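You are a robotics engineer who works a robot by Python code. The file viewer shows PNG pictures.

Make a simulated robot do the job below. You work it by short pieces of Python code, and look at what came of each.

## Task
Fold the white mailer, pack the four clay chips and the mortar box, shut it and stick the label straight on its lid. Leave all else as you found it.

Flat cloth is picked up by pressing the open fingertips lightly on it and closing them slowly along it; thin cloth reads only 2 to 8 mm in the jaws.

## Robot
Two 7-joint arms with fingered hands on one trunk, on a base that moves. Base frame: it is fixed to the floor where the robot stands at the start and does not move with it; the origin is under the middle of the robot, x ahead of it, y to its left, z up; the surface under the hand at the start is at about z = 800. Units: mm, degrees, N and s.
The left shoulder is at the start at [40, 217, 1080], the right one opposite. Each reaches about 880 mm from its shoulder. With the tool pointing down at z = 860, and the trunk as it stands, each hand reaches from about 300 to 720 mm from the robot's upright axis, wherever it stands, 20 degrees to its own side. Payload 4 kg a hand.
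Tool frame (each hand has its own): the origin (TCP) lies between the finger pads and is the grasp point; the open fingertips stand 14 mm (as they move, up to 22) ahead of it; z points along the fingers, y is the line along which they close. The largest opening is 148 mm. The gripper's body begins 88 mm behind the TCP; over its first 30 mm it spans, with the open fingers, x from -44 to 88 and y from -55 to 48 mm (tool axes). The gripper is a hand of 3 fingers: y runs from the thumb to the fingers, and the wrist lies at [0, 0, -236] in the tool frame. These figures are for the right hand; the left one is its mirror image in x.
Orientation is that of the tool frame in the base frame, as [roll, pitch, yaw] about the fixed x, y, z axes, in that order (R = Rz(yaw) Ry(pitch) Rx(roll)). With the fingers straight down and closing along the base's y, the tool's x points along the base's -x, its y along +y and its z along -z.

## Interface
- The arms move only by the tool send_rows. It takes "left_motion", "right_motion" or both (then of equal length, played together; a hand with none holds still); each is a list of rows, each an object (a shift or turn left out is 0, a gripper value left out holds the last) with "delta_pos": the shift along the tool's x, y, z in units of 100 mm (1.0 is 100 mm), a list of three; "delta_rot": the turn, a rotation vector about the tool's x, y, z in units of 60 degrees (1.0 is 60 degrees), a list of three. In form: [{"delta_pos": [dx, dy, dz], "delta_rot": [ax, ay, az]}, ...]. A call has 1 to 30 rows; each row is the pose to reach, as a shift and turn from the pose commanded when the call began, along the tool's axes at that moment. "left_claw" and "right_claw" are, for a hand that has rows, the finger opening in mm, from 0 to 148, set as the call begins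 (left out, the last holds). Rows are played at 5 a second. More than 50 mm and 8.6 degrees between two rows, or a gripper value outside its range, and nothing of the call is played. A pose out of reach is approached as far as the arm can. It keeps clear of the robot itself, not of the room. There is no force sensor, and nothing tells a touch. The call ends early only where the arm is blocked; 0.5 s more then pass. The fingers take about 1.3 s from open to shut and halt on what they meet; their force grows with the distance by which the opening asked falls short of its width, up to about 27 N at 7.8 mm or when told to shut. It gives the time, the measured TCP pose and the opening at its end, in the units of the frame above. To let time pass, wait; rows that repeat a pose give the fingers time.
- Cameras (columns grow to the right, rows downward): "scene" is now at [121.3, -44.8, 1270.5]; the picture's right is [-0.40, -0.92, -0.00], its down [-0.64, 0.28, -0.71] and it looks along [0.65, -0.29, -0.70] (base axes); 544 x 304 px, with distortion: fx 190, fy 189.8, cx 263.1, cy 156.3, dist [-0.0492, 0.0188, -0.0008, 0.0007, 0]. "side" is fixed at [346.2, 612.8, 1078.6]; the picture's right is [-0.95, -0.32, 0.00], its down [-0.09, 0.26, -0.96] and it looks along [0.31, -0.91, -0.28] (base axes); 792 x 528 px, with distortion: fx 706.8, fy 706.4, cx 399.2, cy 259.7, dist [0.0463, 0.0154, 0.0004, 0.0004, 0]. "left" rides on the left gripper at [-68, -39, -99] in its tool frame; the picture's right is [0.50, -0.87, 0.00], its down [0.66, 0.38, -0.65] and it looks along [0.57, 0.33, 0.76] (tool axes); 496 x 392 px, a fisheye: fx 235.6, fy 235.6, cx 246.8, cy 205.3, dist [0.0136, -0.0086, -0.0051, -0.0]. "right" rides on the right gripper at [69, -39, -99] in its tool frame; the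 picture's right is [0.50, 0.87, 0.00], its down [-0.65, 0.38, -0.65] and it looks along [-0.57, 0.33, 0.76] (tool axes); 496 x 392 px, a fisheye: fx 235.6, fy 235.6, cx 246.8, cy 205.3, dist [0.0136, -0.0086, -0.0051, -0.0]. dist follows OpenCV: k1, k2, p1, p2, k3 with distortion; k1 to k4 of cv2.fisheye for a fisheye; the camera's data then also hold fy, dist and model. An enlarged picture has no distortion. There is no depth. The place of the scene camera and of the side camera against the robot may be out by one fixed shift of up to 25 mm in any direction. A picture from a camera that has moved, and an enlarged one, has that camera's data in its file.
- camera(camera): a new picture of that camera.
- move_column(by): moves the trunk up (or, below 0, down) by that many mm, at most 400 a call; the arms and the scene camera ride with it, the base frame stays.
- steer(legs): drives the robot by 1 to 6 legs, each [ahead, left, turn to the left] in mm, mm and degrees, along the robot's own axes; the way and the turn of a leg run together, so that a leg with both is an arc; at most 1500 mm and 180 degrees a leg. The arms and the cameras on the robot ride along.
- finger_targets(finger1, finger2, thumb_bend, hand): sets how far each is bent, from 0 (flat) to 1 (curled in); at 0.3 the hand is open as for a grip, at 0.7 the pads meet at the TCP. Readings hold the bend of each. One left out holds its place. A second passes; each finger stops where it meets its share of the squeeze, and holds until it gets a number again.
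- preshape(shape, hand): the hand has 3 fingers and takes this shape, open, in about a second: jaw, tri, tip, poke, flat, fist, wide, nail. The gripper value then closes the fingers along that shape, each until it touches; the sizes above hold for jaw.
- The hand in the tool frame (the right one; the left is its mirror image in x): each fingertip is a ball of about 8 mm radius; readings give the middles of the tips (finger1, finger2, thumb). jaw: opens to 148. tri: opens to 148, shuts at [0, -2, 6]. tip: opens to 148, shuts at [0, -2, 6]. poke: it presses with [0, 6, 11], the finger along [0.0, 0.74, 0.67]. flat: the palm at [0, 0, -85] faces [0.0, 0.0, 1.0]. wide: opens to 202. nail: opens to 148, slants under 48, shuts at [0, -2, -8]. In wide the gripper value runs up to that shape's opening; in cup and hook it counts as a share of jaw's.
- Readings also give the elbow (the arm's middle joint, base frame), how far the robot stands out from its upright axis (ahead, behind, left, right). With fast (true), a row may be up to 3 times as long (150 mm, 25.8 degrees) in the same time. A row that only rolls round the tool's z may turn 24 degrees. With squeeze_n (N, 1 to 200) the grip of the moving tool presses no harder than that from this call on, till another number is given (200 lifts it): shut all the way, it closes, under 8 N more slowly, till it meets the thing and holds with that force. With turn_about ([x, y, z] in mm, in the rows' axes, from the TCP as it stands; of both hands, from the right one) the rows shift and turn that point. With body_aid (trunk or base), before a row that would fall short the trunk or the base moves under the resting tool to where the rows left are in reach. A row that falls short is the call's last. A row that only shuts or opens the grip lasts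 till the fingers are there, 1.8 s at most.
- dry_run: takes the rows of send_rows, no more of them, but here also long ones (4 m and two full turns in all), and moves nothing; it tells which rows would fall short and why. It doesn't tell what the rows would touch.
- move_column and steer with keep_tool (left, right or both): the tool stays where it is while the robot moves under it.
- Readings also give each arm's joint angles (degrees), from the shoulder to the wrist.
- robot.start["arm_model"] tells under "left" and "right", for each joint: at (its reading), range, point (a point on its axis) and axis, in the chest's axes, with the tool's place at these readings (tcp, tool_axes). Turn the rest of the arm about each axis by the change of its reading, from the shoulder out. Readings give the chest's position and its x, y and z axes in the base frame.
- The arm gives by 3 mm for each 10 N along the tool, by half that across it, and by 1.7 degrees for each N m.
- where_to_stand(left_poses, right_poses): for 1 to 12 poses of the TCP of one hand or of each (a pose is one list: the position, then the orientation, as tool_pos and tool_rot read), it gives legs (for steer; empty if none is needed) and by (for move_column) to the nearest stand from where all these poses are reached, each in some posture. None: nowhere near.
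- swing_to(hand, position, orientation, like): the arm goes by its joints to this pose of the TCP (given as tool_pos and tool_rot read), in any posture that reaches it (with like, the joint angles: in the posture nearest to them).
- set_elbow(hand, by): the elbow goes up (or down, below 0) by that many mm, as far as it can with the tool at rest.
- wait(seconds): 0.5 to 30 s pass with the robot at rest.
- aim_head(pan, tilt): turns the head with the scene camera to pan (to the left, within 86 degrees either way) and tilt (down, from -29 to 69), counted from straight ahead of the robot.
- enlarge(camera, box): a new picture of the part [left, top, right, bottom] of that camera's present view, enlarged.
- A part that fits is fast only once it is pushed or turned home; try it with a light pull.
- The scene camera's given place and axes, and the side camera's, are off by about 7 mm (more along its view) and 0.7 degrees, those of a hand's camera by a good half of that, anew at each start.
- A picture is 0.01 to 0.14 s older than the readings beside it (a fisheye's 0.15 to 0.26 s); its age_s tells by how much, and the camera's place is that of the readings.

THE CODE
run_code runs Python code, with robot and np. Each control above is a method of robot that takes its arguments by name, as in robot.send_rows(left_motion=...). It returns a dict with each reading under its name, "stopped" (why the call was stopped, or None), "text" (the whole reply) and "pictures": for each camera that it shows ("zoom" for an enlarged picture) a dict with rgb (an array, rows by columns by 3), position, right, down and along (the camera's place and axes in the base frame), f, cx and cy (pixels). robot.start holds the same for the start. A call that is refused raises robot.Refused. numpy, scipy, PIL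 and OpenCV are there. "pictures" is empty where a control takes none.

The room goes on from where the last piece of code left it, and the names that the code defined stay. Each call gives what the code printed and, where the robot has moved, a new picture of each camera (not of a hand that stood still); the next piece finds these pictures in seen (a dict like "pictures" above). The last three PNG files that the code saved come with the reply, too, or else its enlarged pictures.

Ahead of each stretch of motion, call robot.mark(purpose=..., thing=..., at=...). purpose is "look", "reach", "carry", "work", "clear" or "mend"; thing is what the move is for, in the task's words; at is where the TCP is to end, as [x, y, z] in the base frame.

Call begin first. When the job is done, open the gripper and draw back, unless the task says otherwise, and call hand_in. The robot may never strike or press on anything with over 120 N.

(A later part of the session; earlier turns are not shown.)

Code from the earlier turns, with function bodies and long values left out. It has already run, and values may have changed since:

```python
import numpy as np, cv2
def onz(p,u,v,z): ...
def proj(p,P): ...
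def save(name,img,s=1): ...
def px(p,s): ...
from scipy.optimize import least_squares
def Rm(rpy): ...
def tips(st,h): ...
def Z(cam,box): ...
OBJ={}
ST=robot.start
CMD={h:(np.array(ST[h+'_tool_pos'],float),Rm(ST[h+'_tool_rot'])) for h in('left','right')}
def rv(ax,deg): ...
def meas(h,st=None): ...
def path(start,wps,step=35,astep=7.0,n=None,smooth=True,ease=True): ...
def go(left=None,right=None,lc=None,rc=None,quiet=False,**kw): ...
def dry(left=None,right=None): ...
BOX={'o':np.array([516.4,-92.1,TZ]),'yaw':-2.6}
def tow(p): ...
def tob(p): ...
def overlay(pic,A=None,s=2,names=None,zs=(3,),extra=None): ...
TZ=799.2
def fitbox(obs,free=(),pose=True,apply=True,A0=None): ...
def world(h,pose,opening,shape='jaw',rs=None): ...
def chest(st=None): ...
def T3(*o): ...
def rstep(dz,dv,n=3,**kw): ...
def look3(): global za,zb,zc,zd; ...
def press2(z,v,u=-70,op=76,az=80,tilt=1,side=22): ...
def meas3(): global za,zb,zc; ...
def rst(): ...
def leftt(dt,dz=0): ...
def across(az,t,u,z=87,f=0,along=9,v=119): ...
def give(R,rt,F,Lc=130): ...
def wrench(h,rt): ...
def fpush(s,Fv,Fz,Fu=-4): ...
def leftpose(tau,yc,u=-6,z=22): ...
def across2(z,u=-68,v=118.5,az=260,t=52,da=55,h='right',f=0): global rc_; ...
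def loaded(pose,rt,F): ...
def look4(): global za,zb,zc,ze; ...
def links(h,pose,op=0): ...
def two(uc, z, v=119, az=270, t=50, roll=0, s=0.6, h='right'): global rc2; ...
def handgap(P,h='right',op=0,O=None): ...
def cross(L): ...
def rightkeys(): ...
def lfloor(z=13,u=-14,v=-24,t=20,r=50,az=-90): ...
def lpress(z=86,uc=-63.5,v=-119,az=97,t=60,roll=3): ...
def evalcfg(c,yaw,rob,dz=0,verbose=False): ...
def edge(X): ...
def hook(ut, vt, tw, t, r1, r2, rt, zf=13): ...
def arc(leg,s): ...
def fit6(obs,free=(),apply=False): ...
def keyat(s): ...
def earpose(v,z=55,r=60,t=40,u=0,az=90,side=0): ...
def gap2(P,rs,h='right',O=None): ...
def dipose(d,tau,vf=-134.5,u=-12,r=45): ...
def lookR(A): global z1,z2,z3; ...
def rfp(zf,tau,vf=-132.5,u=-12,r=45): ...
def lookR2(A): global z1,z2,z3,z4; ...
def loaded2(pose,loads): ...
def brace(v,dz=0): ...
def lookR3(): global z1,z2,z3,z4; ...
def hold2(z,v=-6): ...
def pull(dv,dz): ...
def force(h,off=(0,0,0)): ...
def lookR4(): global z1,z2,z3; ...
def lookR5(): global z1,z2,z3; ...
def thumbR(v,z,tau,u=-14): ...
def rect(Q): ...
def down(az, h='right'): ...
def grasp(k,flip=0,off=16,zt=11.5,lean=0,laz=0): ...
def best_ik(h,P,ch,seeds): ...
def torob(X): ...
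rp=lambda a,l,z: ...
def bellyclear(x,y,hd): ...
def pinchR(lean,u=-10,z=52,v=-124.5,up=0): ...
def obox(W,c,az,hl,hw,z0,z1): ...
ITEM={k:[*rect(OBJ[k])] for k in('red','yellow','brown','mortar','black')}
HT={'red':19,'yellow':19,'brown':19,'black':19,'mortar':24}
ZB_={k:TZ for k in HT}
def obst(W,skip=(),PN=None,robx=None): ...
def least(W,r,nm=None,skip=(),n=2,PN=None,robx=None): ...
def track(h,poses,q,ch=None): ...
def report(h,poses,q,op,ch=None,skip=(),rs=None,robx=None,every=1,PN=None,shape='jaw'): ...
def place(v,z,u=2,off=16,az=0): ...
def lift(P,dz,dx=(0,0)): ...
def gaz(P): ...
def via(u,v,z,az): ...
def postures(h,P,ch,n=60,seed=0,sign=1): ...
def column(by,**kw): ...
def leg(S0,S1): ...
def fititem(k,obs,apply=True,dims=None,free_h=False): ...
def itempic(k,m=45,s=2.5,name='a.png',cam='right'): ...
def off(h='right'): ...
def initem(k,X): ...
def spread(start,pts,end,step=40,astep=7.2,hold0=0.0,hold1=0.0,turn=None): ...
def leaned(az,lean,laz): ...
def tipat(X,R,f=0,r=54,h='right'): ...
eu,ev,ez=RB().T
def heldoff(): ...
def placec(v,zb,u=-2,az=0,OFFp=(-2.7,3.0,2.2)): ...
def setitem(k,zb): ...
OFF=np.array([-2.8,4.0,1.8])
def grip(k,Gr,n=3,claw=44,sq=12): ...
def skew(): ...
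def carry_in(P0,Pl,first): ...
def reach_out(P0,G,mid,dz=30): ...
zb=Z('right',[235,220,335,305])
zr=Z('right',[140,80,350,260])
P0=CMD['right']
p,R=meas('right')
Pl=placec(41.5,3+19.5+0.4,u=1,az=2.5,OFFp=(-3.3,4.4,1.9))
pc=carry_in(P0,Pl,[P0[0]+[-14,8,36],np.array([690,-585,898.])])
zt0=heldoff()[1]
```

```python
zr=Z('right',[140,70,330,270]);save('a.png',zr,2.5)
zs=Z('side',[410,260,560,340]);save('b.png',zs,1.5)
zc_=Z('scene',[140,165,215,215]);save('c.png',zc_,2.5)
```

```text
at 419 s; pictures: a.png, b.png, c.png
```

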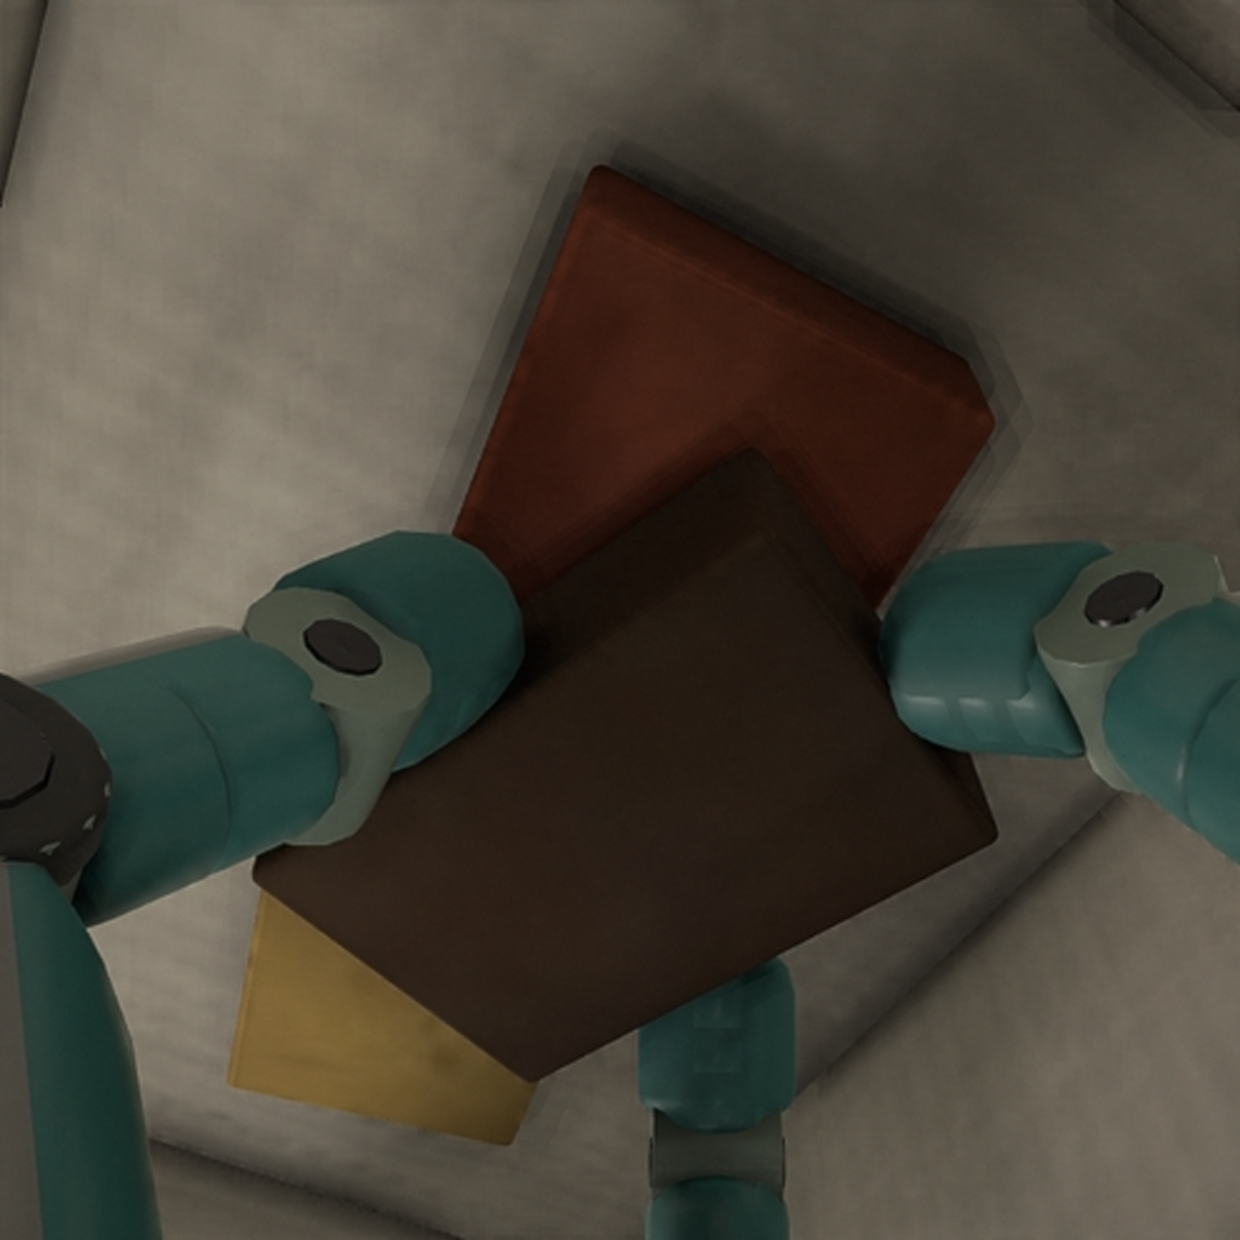

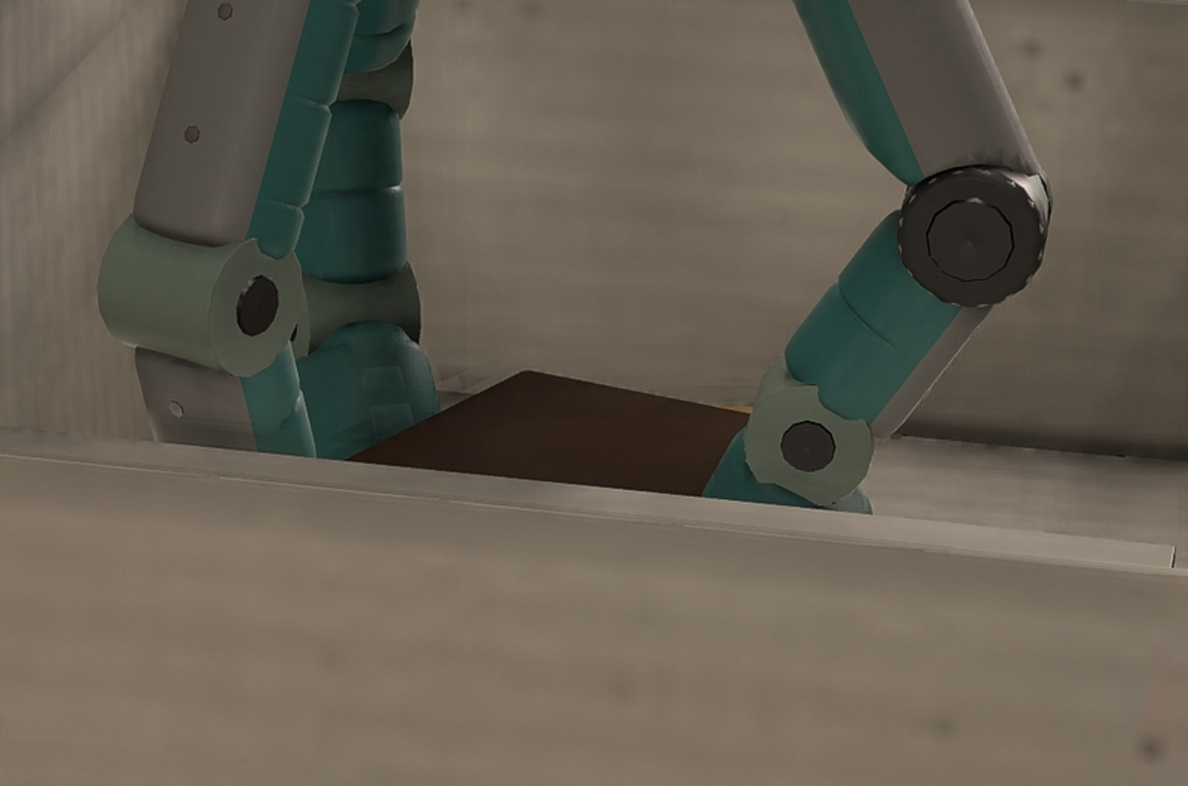

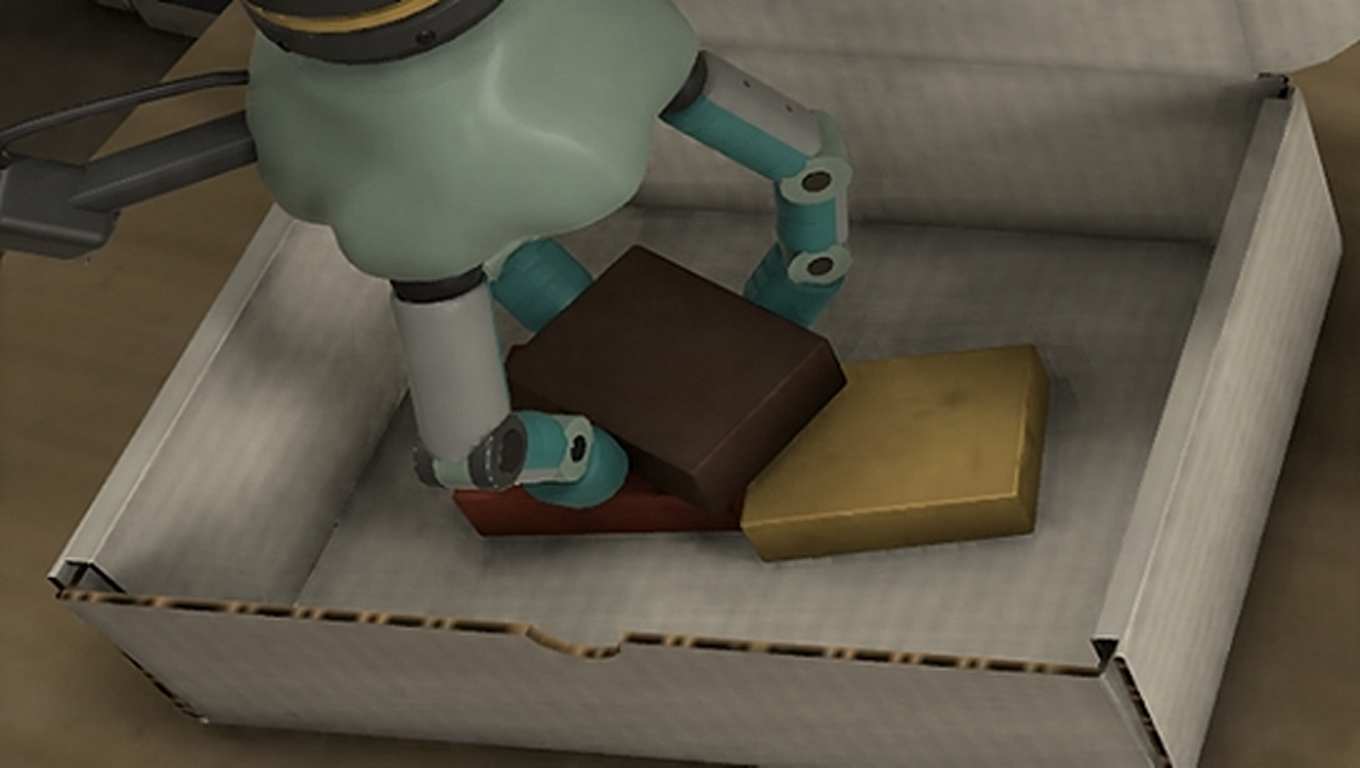

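```python
def fit6item(k,obs,x0):
    l,w,h=69.2,47.2,19.6
    def C(x):
        Rr=Rm([x[3],x[4],x[5]]);return x[:3]+np.array([[i*l/2,j*w/2,z*h/2] for z in(1,-1) for i,j in((1,1),(1,-1),(-1,-1),(-1,1))])@Rr.T
    x0=np.array(x0,float);idx=[int(np.linalg.norm(proj(pic,C(x0)[:4] if top else C(x0)[4:])-px(p,s),axis=1).argmin())+(0 if top else 4) for pic,s,p,top in obs]
    f=lambda x:np.concatenate([(proj(pic,C(x)[i])[0]-px(p,s))/pic['f']*np.linalg.norm(C(x)[i]-pic['position']) for (pic,s,p,top),i in zip(obs,idx)])
    so=least_squares(f,x0);print(k,idx,'box',tob(so.x[:3]).round(1),'rpy',so.x[3:].round(1),'res',np.abs(so.fun).max().round(1));print(tob(C(so.x)).round(1));return so.x
xb=fit6item('brown',[(zr,2.5,p,1) for p in [(772,532),(999,836),(532,1083),(252,877)]]+[(zr,2.5,(755,446),0)],[*tow([8,26,34]),0,0,58])
print('red',[tob(onz(zr,*px(p,2.5),TZ+22.6)).round(1).tolist() for p in [(580,208),(996,423)]])
print('yellow',[tob(onz(zr,*px(p,2.5),TZ+22.6)).round(1).tolist() for p in [(228,1085),(514,1146)]])
print(tob(meas('right')[0]))
```

```text
brown [0, 1, 2, 3, 4] box [ 7.9 28.7 32.4] rpy [ 3.2  2.1 69.8] res 0.3
[[  0.1  69.9  42.2]
 [ 43.6  51.6  39.6]
 [ 16.9 -12.2  42.1]
 [-26.5   6.   44.7]
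 [ -1.1  69.6  22.7]
 [ 42.3  51.4  20. ]
 [ 15.6 -12.4  22.5]
 [-27.8   5.8  25.2]]
red [[-26.9, 79.5, 22.6], [18.8, 84.6, 22.6]]
yellow [[-14.5, -60.1, 22.6], [30.8, -50.4, 22.6]]
[11.5 42.2 42.3]
at 419 s; pictures: none, as the robot has not moved
```

```python
P0=CMD['right'];o_=off()
for dv,dth in((9,10),(12,8),(10,15),(14,0)):
    P=(P0[0]+ev*dv-eu*7,rv([0,0,1],dth)@P0[1]);s=''
    for rs in([28,36,32],[43,43,43]):
        W,r,nm=world('right',(P[0]+o_,P[1]),0,rs=rs);s+=' | '+least(W,r,nm,('table','base','brown','red','yellow'),2)
    Cn=np.array([[0.1,69.9],[43.6,51.6],[16.9,-12.2],[-26.5,6]])-[11.5,42.2];Cn=Cn@Rm([0,0,dth])[:2,:2].T+[11.5-7,42.2+dv]
    print(dv,dth,s,Cn.round().tolist())
```

```text
9 10  | iL:f0_1=7 sL:f0_1=7 | iL:f0_1=0 sL:f0_1=0 [[-12.0, 76.0], [34.0, 66.0], [19.0, -1.0], [-27.0, 9.0]]
12 8  | iL:f0_1=4 sL:f0_1=4 | iL:f0_1=-2 sL:f0_1=-2 [[-11.0, 80.0], [35.0, 68.0], [17.0, 1.0], [-28.0, 13.0]]
10 15  | iL:f0_1=5 sL:f0_1=5 | iL:f0_1=-2 sL:f0_1=-2 [[-14.0, 76.0], [33.0, 70.0], [24.0, 1.0], [-23.0, 7.0]]
14 0  | iL:f0_1=5 sL:f0_1=5 | iL:f0_1=0 sL:f0_1=0 [[-7.0, 84.0], [37.0, 66.0], [10.0, 2.0], [-34.0, 20.0]]
at 419 s; pictures: none, as the robot has not moved
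```

```python
P1=(P0[0]+ev*9-eu*7+[0,0,-1.0],rv([0,0,1],10)@P0[1])
robot.mark(purpose='carry',thing='brown clay chip',at=[float(v) for v in P1[0]+o_])
r=go(right=path(P0,[((P0[0]+P1[0])/2+[0,0,3],rv([0,0,1],5)@P0[1]),P1],n=3,ease=False));print(ST['right_fingertips'])
ITEM['brown']=[tow([3.5,37.5,42]),80.,69,47];ZB_['brown']=TZ+22.6
ITEM['yellow']=[tow([2,-27,22.6]),103.,69,47];ITEM['red']=[tow([-1,46,22.6]),98.,69,47]
fititem('mortar',[(zb,2,p,1) for p in [(811,421),(835,663)]]+[(zb,2,(747,243),0)],dims=(67,44.5))
P0=CMD['right'];Gm=grasp('mortar',0,zt=13.5,off=15);print(gaz(Gm))
pre=(Gm[0]-OFF+[0,0,34],Gm[1])
pr=[P0]+spread(P0,[P0[0]+[0,-2,34],tow([8,0,112]),tow([3,-165,116]),tow([28,-295,106]),np.array([640,-600,900.]),pre[0]+[-4,22,26]],pre,step=46,hold0=0.12,hold1=0.03);print(len(pr))
q=report('right',[(p[0]+OFF,p[1]) for p in pr+[(Gm[0]-OFF,Gm[1])]],ST['right_joint angles'],64,chest(),('table','base'))
dry(right=pr+[(Gm[0]-OFF,Gm[1])]);
```

```text
t 419.7
right pos [491.7 -48.2 841.3] err [-3.9  5.7  4.5] aerr 0.4 open 52.5 q [72.3, 28.8, -93.4, 59.8, -122.7, 85.1, -121.5] 
   tips(box) [[14.1, 77.8, 37.9], [27.0, 25.6, 35.7], [-26.6, 45.7, 36.5]]
[[22.7, 15.2, 4.4], [-31.0, 16.5, 6.4], [0.2, -31.5, 5.4]]
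mortar [2, 3, 6] centre [ 713.7 -804.3] shift [-0.8 -6.3] az 126.0 (126.0) dims [67.  45.1  0. ] res 0.2
-143.9716081484881
27
0 [493 -50 839] [  72   28  -93   57 -122   85 -123] e0 elb z 1166 | brown:tip1=0 iL:f0_1=1 | arm tuck=39
1 [493 -50 855] [  73   29  -93   60 -122   86 -123] e0 elb z 1176 | brown:tip1=3 iL:f0_1=7 | arm tuck=40
2 [493 -52 872] [  75   30  -94   62 -122   88 -122] e0 elb z 1186 | iL:f0_2=13 sL:f0_2=13 | arm tuck=41
3 [493 -64 893] [  77   33  -94   68 -123   90 -120] e0 elb z 1200 | lid:f1_1=33 iL:f0_2=34 | arm tuck=46
4 [495 -90 912] [  78   39  -93   77 -124   93 -112] e0 elb z 1210 | lid:f1_1=39 tuck:palm=45 | arm tuck=52
5 [ 495 -116  914] [  78   43  -93   84 -126   93 -103] e0 elb z 1211 | lid:palm=41 tuck:palm=45 | arm tuck=51
6 [ 496 -147  915] [  77   48  -92   92 -128   94  -94] e0 elb z 1210 | iR:tip1=41 sR:tip1=41 | arm tuck=52
7 [ 496 -183  916] [  75   53  -91  100 -129   94  -85] e0 elb z 1210 | iR:tip1=27 oR:tip1=27 | arm tuck=56
8 [ 497 -223  917] [  73   59  -90  107 -131   94  -77] e0 elb z 1212 | iR:tip2=29 sR:tip2=29 | arm tuck=62
9 [ 497 -263  917] [  71   65  -89  114 -132   94  -68] e0 elb z 1215 | dR:f0_1=30 oR:tip0=31 | arm tuck=76
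10 [ 503 -304  915] [  68   71  -88  119 -133   92  -61] e0 elb z 1221 | dR:f0_1=22 oR:tip2=57 | arm tuck=95
11 [ 514 -347  910] [  65   78  -88  122 -132   88  -55] e0 elb z 1231 | dR:f0_1=43 lid:cam=61 | arm tuck=120
12 [ 528 -389  907] [  63   85  -89  124 -131   83  -49] e0 elb z 1246 | dR:cam=36 lid:cam=81 | arm card=108
13 [ 545 -430  906] [  62   92  -91  124 -129   77  -45] e0 elb z 1264 | dR:cam=60 black:tip1=97 | arm card=96
14 [ 566 -470  905] [  61   97  -93  122 -125   72  -43] e0 elb z 1281 | card:wrist=88 dR:cam=107 | arm card=90
15 [ 590 -508  904] [  61  102  -96  118 -120   67  -43] e0 elb z 1294 | card:wrist=93 black:tip2=133 | arm card=95
16 [ 613 -546  903] [  62  106  -99  114 -115   64  -43] e0 elb z 1304 | card:f1_1=92 black:tip2=163 | arm card=110
17 [ 632 -583  902] [  63  109 -102  109 -110   61  -44] e0 elb z 1310 | card:f1_1=98 mortar:f0_2=175 | arm card=131
18 [ 647 -621  901] [  65  112 -105  104 -105   59  -45] e0 elb z 1314 | card:f1_1=109 mortar:f0_2=136 | arm card=148
19 [ 660 -661  898] [  66  114 -109   98 -100   57  -47] e0 elb z 1314 | mortar:tip0=97 card:f1_1=124 | arm card=161
20 [ 672 -699  895] [  69  115 -113   92  -95   57  -49] e0 elb z 1310 | mortar:tip0=68 card:f1_1=138 | arm card=168
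21 [ 682 -732  891] [  72  116 -116   86  -91   57  -51] e0 elb z 1304 | mortar:tip0=54 wall:cam=140 | arm card=168
22 [ 690 -760  887] [  74  116 -120   80  -87   57  -52] e0 elb z 1297 | mortar:tip0=50 wall:cam=127 | arm card=160
23 [ 695 -781  882] [  77  116 -123   75  -84   58  -51] e0 elb z 1289 | mortar:tip0=45 wall:cam=119 | arm card=153
24 [ 698 -795  876] [  79  116 -126   72  -82   58  -48] e0 elb z 1282 | mortar:tip0=39 wall:cam=115 | arm card=146
25 [ 700 -806  866] [  83  115 -130   68  -80   58  -45] e0 elb z 1272 | mortar:tip2=29 wall:cam=114 | arm card=137
26 [ 702 -813  853] [  87  114 -135   65  -79   57  -46] e0 elb z 1260 | mortar:tip2=16 wall:cam=112 | arm card=126
27 [ 702 -813  819] [  98  113 -146   60  -78   55  -48] e0 elb z 1232 | mortar:tip2=-6 wall:cam=112 | arm card=100
every row is in reach
right fingertips at the last pose, as now bent (base frame): [[704.0, -841.0, 813.0], [670.0, -799.0, 811.0], [728.0, -795.0, 812.0]]
at 420 s; pictures: scene, right, side
```

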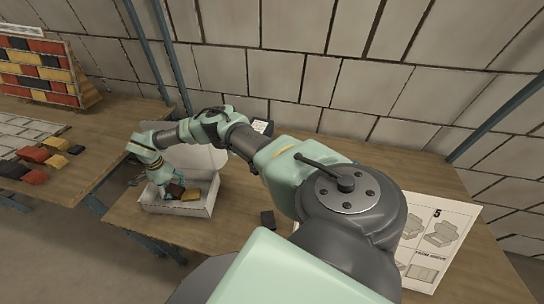

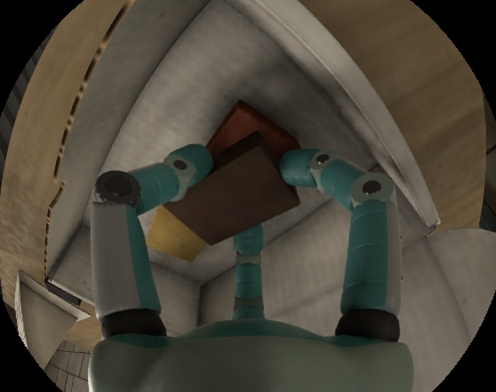

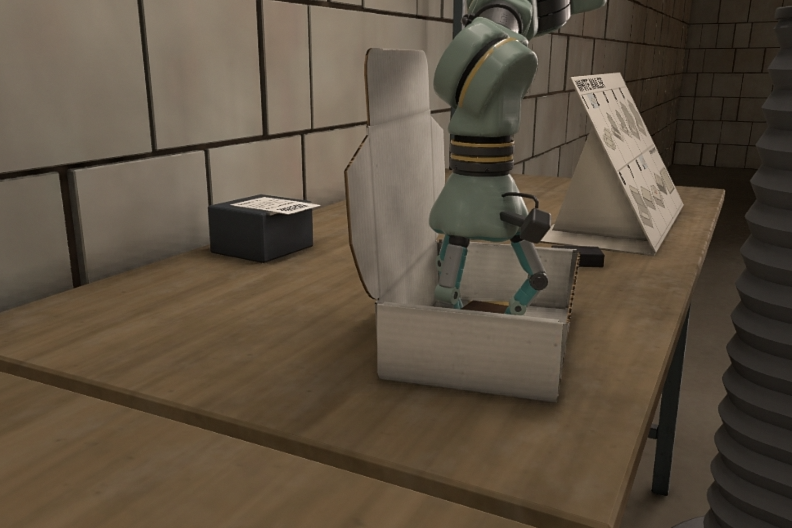

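```python
pre=(Gm[0]-OFF+[0,0,42],Gm[1])
pr=[P0]+spread(P0,[P0[0]+[0,-1,34],tow([6,0,112]),tow([-2,-165,116]),tow([24,-297,106]),np.array([640,-600,900.]),pre[0]+[-4,22,20]],pre,step=46,hold0=0.12,hold1=0.03)
robot.mark(purpose='reach',thing='mortar box',at=[float(v) for v in Gm[0]])
r=go(right=pr,rc=66);print(ST['right_elbow'])
zr=itempic('mortar',s=2)
zc_=Z('scene',[140,165,215,215]);save('b.png',zc_,2.5)
```

```text
t 426.5
right pos [ 703.5 -815.8  860.1] err [-0.9  1.3  1.2] aerr 0.2 open 65.5 q [77.9, 113.9, -130.6, 67.0, -72.3, 54.4, -47.0] 
   tips(box) [[183.2, -764.6, 54.7], [144.5, -705.3, 55.2], [216.6, -700.6, 54.9]]
[487.0, -807.1, 1276.4]
at 426 s; pictures: scene, right, side, a.png, b.png
```

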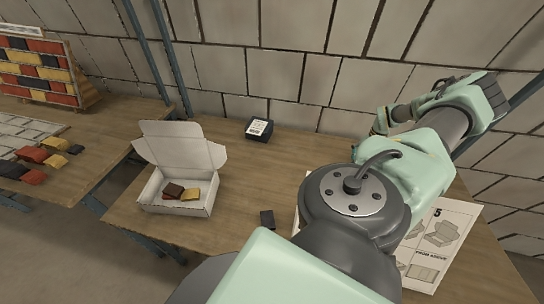

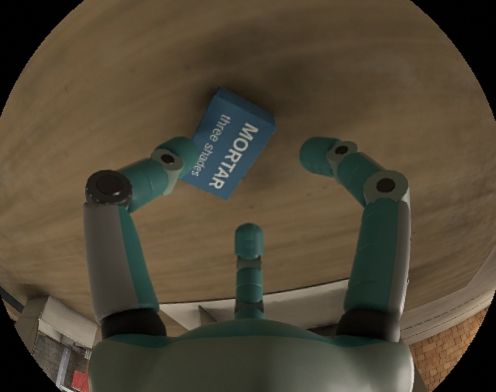

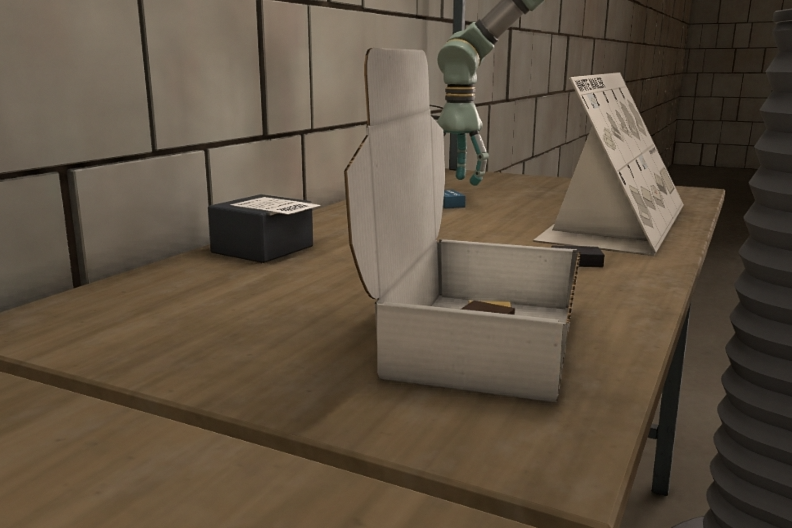

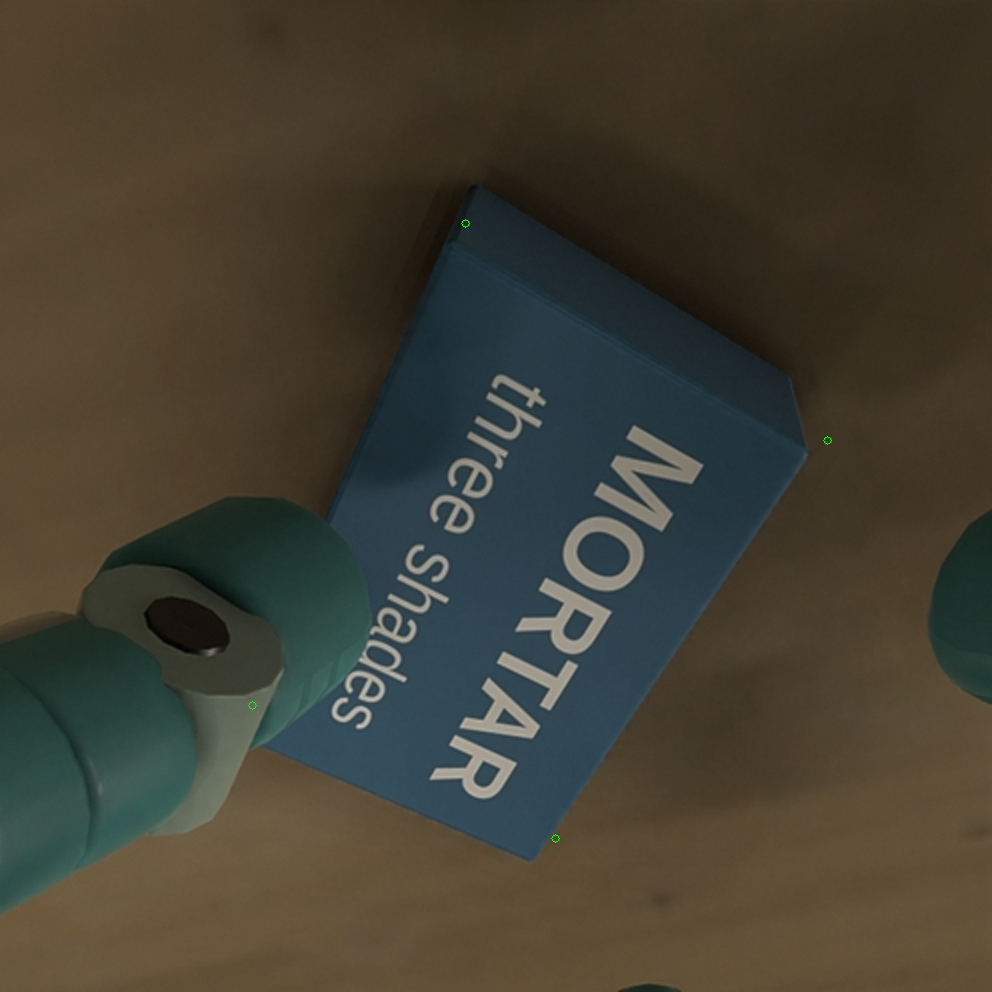

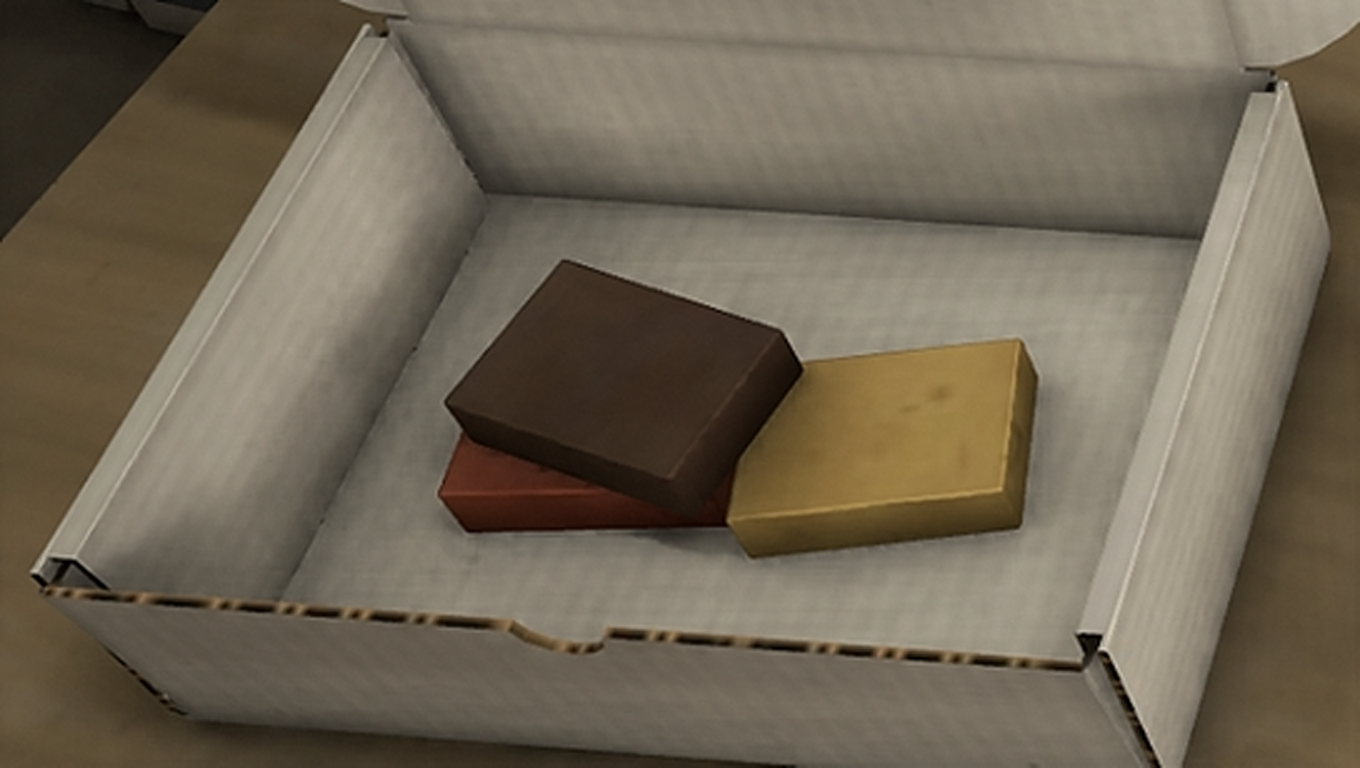

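```python
fititem('mortar',[(zr,2,p,1) for p in [(449,240),(809,454),(536,862)]]+[(zr,2,p,0) for p in [(474,184),(790,378)]],free_h=True,dims=(67,44.5))
Gm=grasp('mortar',0,zt=13.2,off=17);Gc=(Gm[0]-off()-[-1,1,0],Gm[1])
go(right=path(CMD['right'],[lift(Gc,32),Gc],n=5),rc=96,quiet=True);print(initem('mortar',tips(ST,'right')))
go(right=[Gc],rc=41,squeeze_n=11);print(initem('mortar',tips(ST,'right')),ST['right_fingertips'],ST['right_elbow'])
zs=Z('side',[330,190,630,430]);save('a.png',overlay(zs,s=2,names=['oL','oR'],zs=(0,)))
zr=Z('right',[140,80,350,260]);save('b.png',zr,2)
```

```text
mortar [2, 3, 0, 6, 7] centre [ 712.5 -801.3] shift [-1.2  3. ] az 126.1 (126.0) dims [69.  44.8  1.2] res 0.3
[[-46.7  45.4  12.8]
 [ 49.2  46.2  13.5]
 [  1.6 -39.2  12.6]]
t 430.2
right pos [ 697.4 -810.7  817.5] err [-3.3  2.9  0.3] aerr 0.2 open 53.5 q [90.2, 111.9, -144.5, 63.7, -71.4, 50.3, -46.3] 
   tips(box) [[173.9, -739.6, 15.2], [154.7, -710.6, 15.8], [211.9, -694.6, 11.5]]
[[-15.1  31.3  15.2]
 [ 19.7  31.2  15.8]
 [  1.4 -25.3  11.5]] [[16.4, 13.5, 3.0], [-18.4, 13.4, 2.6], [-0.1, -43.1, 6.8]] [493.5, -799.2, 1246.0]
at 430 s; pictures: scene, right, side, a.png, b.png
```

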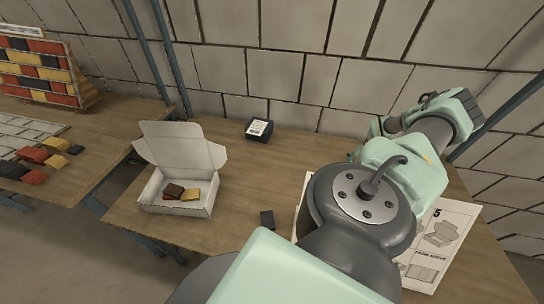

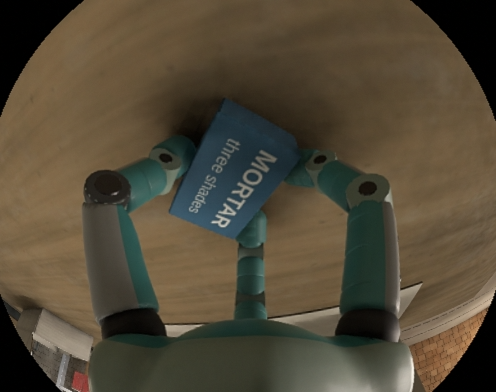

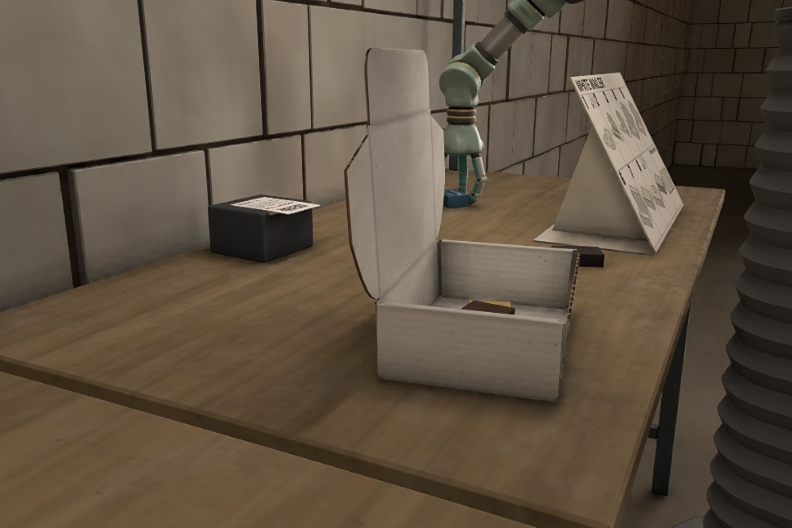

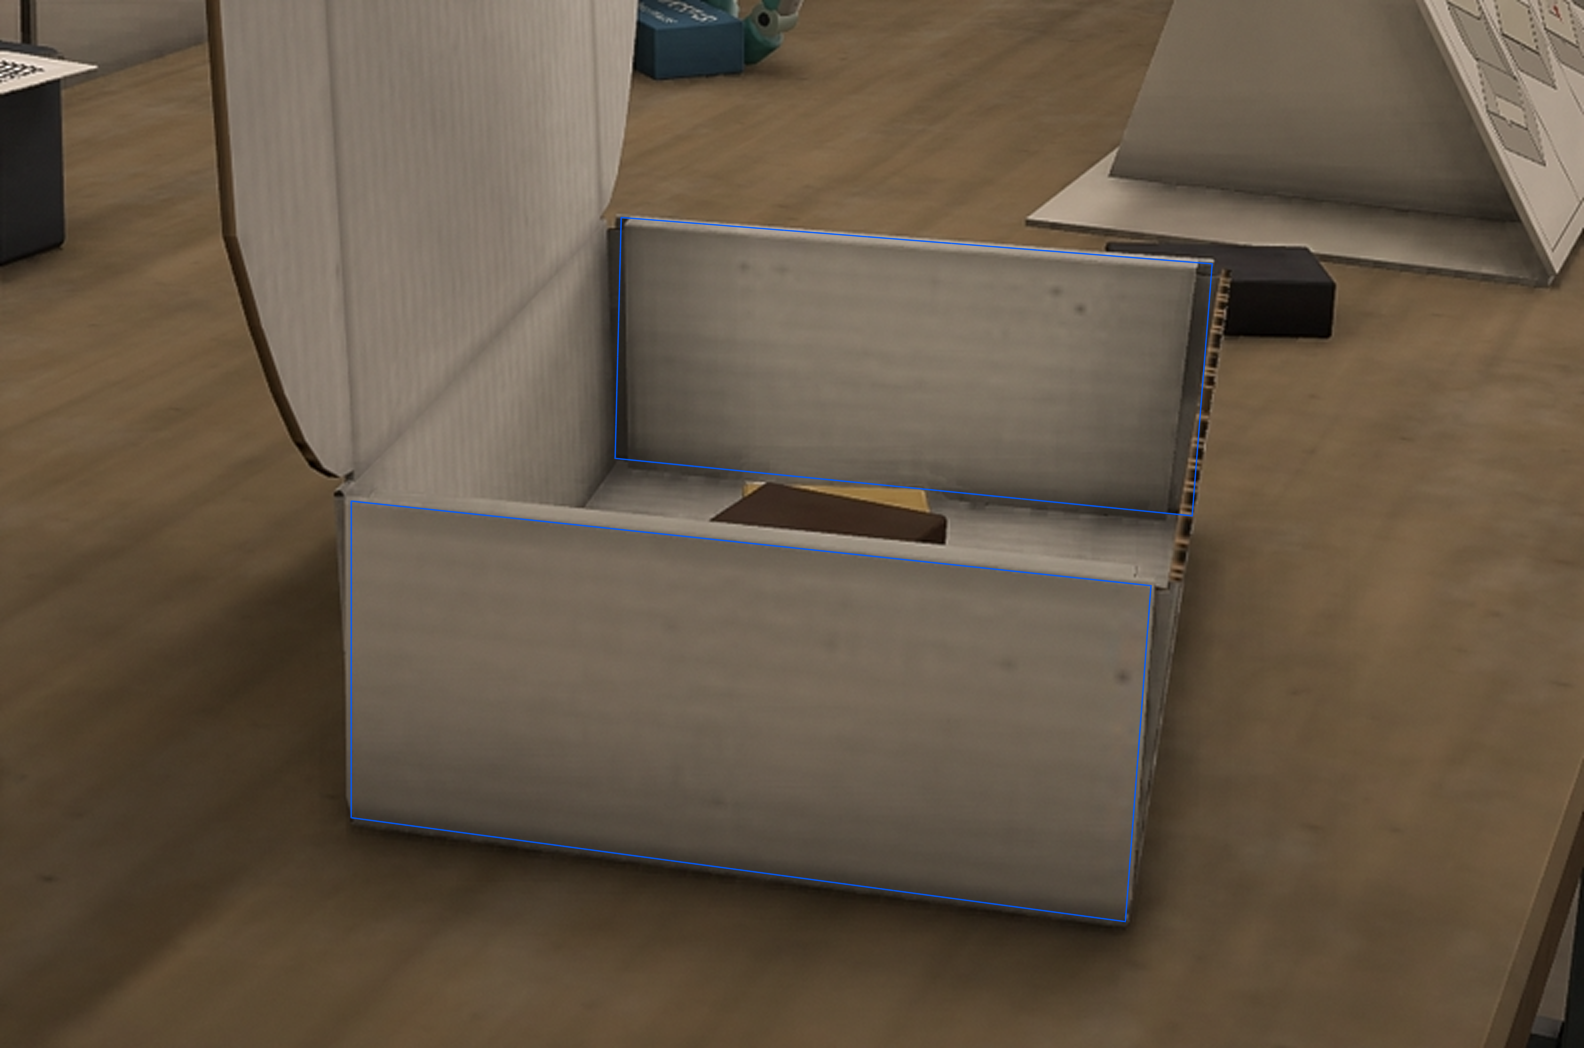

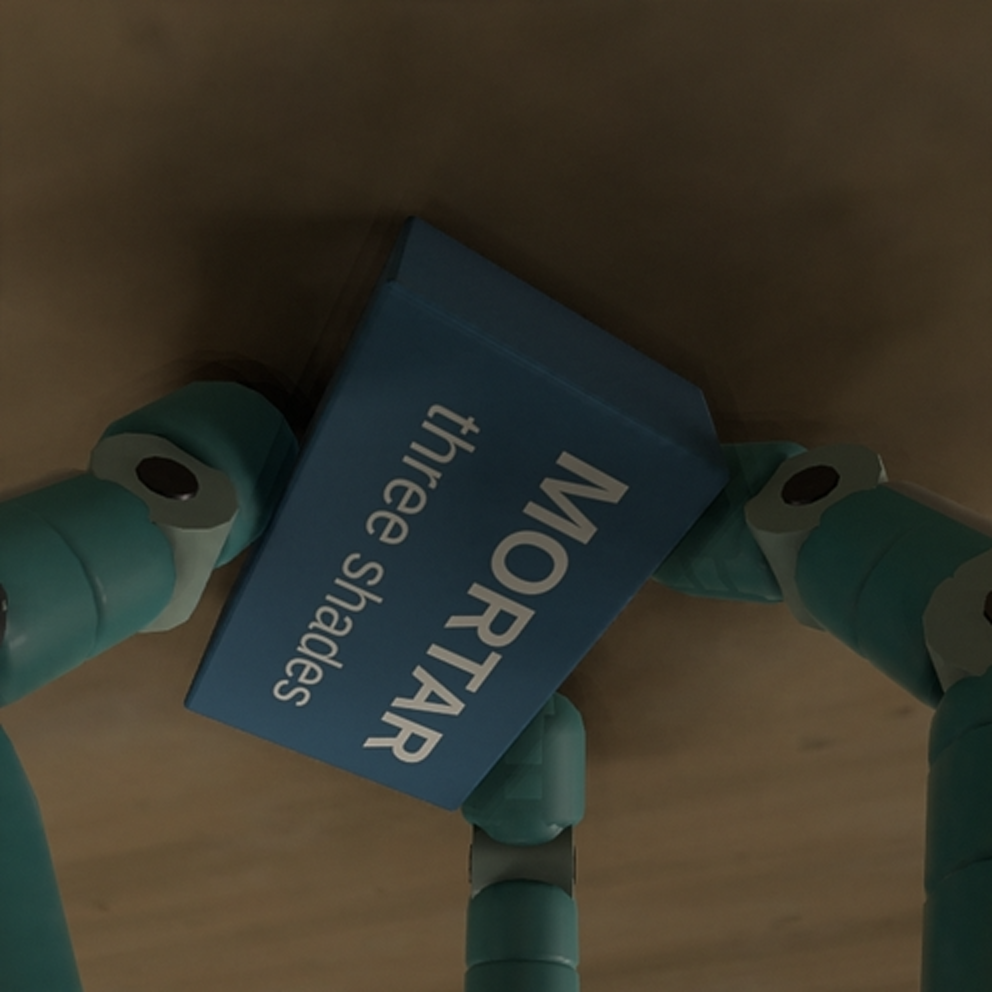

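```python
Bt=dict(BOX)
fitbox([(zc_,2.5,(366,27),'oL',(82,197),0),(zc_,2.5,(31,574),'oL',(-82,197),0),(zc_,2.5,(1286,83),'oR',(82,-197),0),(zc_,2.5,(1112,652),'oR',(-82,-197),0),(zc_,2.5,(182,714),'F',(-81,122),0),(zc_,2.5,(484,193),'base',(79,117),3)])
Qb=np.array([tob(onz(zc_,*px(p,2.5),TZ+42.3)) for p in [(565,260),(783,330),(672,479),(444,403)]]);print('brown',Qb.round(1).tolist(),Qb.mean(0).round(1))
Qy=np.array([tob(onz(zc_,*px(p,2.5),TZ+22.6)) for p in [(1023,339),(1006,490),(726,518)]]);print('yellow',Qy.round(1).tolist(),((Qy[0]+Qy[2])/2).round(1))
print('red',tob(onz(zc_,*px((439,495),2.5),TZ+22.6)).round(1))
BOX.update(Bt)
fititem('mortar',[(zr,2,p,1) for p in [(388,281),(730,477),(455,811),(184,705)]]+[(zr,2,p,0) for p in [(412,215),(701,386)]],free_h=True,dims=(68,44.8))
p,R=meas('right');print('centre in tool',((ITEM['mortar'][0]-p)@R).round(1))
```

```text
fit [489.7 -92.6] yaw 2.62 {} res mm [0.9 0.6 1.2 2.4 4.  2.9]
brown [[33.0, 61.0, 42.3], [16.0, -5.0, 42.3], [-29.2, 6.5, 42.3], [-12.3, 73.4, 42.3]] [ 1.9 34.  42.3]
yellow [[30.6, -59.4, 22.6], [-14.8, -69.2, 22.6], [-28.3, -0.4, 22.6]] [  1.1 -29.9  22.6]
red [-27.6  75.8  22.6]
mortar [2, 3, 0, 1, 6, 7] centre [ 708.  -802.3] shift [-4.5 -1.1] az 125.9 (126.1) dims [68.9 44.5  1.1] res 0.3
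centre in tool [ -0.5 -13.5  -5.7]
at 430 s; pictures: none, as the robot has not moved
```

```python
ITEM['brown']=[tow([2,34,42.3]),78.,69,47];ITEM['yellow']=[tow([1,-30,22.6]),104.,69,47];ITEM['red']=[tow([-1,43,22.6]),98.,69,47];HT['mortar']=25
Pl=placec(-43.5,23.0,u=1,az=0,OFFp=(-3.6,4.5,2.6))
P0=CMD['right']
pc=carry_in(P0,Pl,[P0[0]+[-4,14,38],np.array([635,-600,905.])]);print(len(pc))
q=report('right',[(p[0]+OFF,p[1]) for p in pc],ST['right_joint angles'],0,chest(),('table','mortar','base'),rs=[22,23,43],every=2)
dry(right=pc);
```

```text
27
0 [ 697 -806  835] [  85  112 -139   66  -73   51  -45] e0 elb z 1259 | wall:cam=117 card:f1_1=179 | arm card=127
2 [ 693 -792  860] [  78  114 -129   73  -79   53  -52] e0 elb z 1280 | wall:cam=120 card:f1_1=178 | arm card=146
4 [ 683 -757  877] [  72  115 -120   82  -85   53  -55] e0 elb z 1299 | wall:cam=136 card:f1_1=164 | arm card=163
6 [ 665 -695  891] [  66  115 -112   95  -95   54  -52] e0 elb z 1314 | card:f1_1=142 wall:cam=169 | arm card=163
8 [ 640 -618  903] [  63  112 -103  106 -106   59  -50] e0 elb z 1316 | card:f1_1=114 wall:cam=217 | arm card=143
10 [ 609 -548  913] [  61  107  -96  115 -115   66  -50] e0 elb z 1307 | card:f1_1=99 black:tip2=160 | arm card=112
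12 [ 568 -476  921] [  61   99  -91  123 -124   75  -52] e0 elb z 1285 | card:palm=82 dR:cam=110 | arm card=98
14 [ 532 -402  928] [  64   88  -87  126 -129   86  -58] e0 elb z 1254 | dR:cam=55 lid:cam=93 | arm card=115
16 [ 508 -325  940] [  70   75  -87  122 -131   95  -68] e0 elb z 1232 | dR:f0_1=36 tuck:cam=78 | arm tuck=118
18 [ 499 -253  945] [  75   64  -88  113 -131   98  -81] e0 elb z 1224 | dR:f0_1=44 lid:f0_1=44 | arm tuck=86
20 [ 501 -186  934] [  77   54  -90  100 -129   97  -96] e0 elb z 1218 | lid:palm=41 tuck:palm=41 | arm tuck=63
22 [ 508 -147  897] [  74   47  -91   88 -128   92 -103] e0 elb z 1198 | lid:palm=29 tuck:wrist=35 | arm tuck=34
24 [ 508 -144  864] [  71   45  -91   84 -128   89 -103] e0 elb z 1179 | brown:tip0=20 lid:palm=26 | arm tuck=22
26 [ 508 -144  840] [  68   44  -90   82 -129   86 -103] e0 elb z 1166 | yellow:tip0=5 brown:f0_2=11 | arm tuck=19
every row is in reach
right fingertips at the last pose, as now bent (base frame): [[521.0, -127.0, 837.0], [522.0, -162.0, 837.0], [466.0, -147.0, 834.0]]
at 430 s; pictures: scene, side
```

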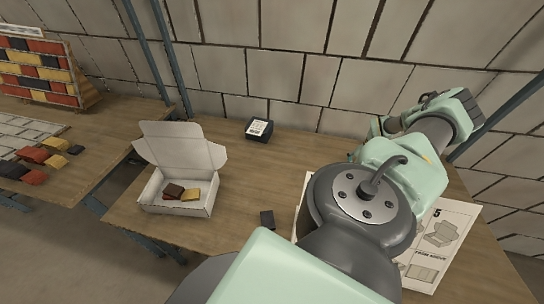

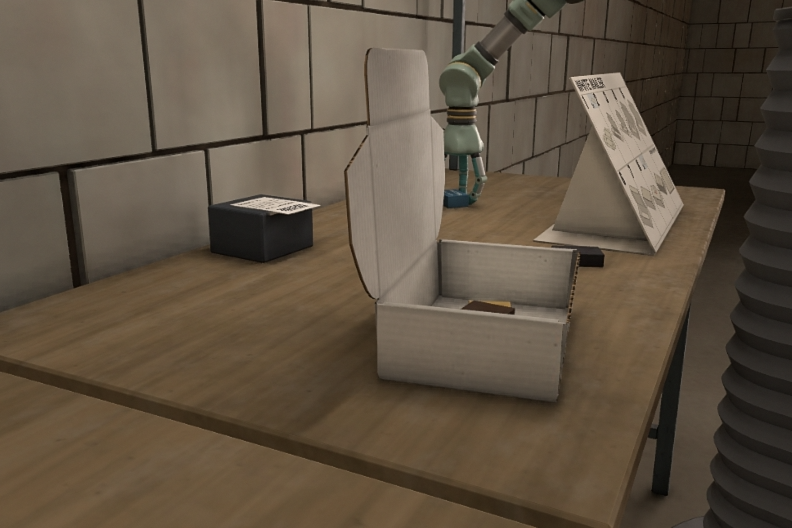

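```python
robot.mark(purpose='carry',thing='mortar box',at=[float(v) for v in Pl[0]])
zt0=heldoff()[1]
r=go(right=pc);print(ST['right_fingertips'],'height over start',meas('right')[0][2]-TZ-zt0,ST['right_elbow'])
zc_=Z('scene',[140,165,215,215]);save('b.png',zc_,2.5)
```

```text
t 436.2
right pos [ 506.  -144.5  840.3] err [-5.2  3.4  2.4] aerr 0.2 open 51.1 q [65.8, 45.4, -86.0, 85.0, -132.6, 89.6, -102.5] 
   tips(box) [[27.3, -29.3, 37.8], [26.8, -60.8, 36.7], [-27.9, -44.4, 35.9]]
[[15.2, 13.1, 3.4], [-16.3, 12.6, 4.4], [0.1, -42.1, 5.1]] height over start 22.799999999999955 [553.5, -411.9, 1161.0]
at 436 s; pictures: scene, right, side, b.png
```

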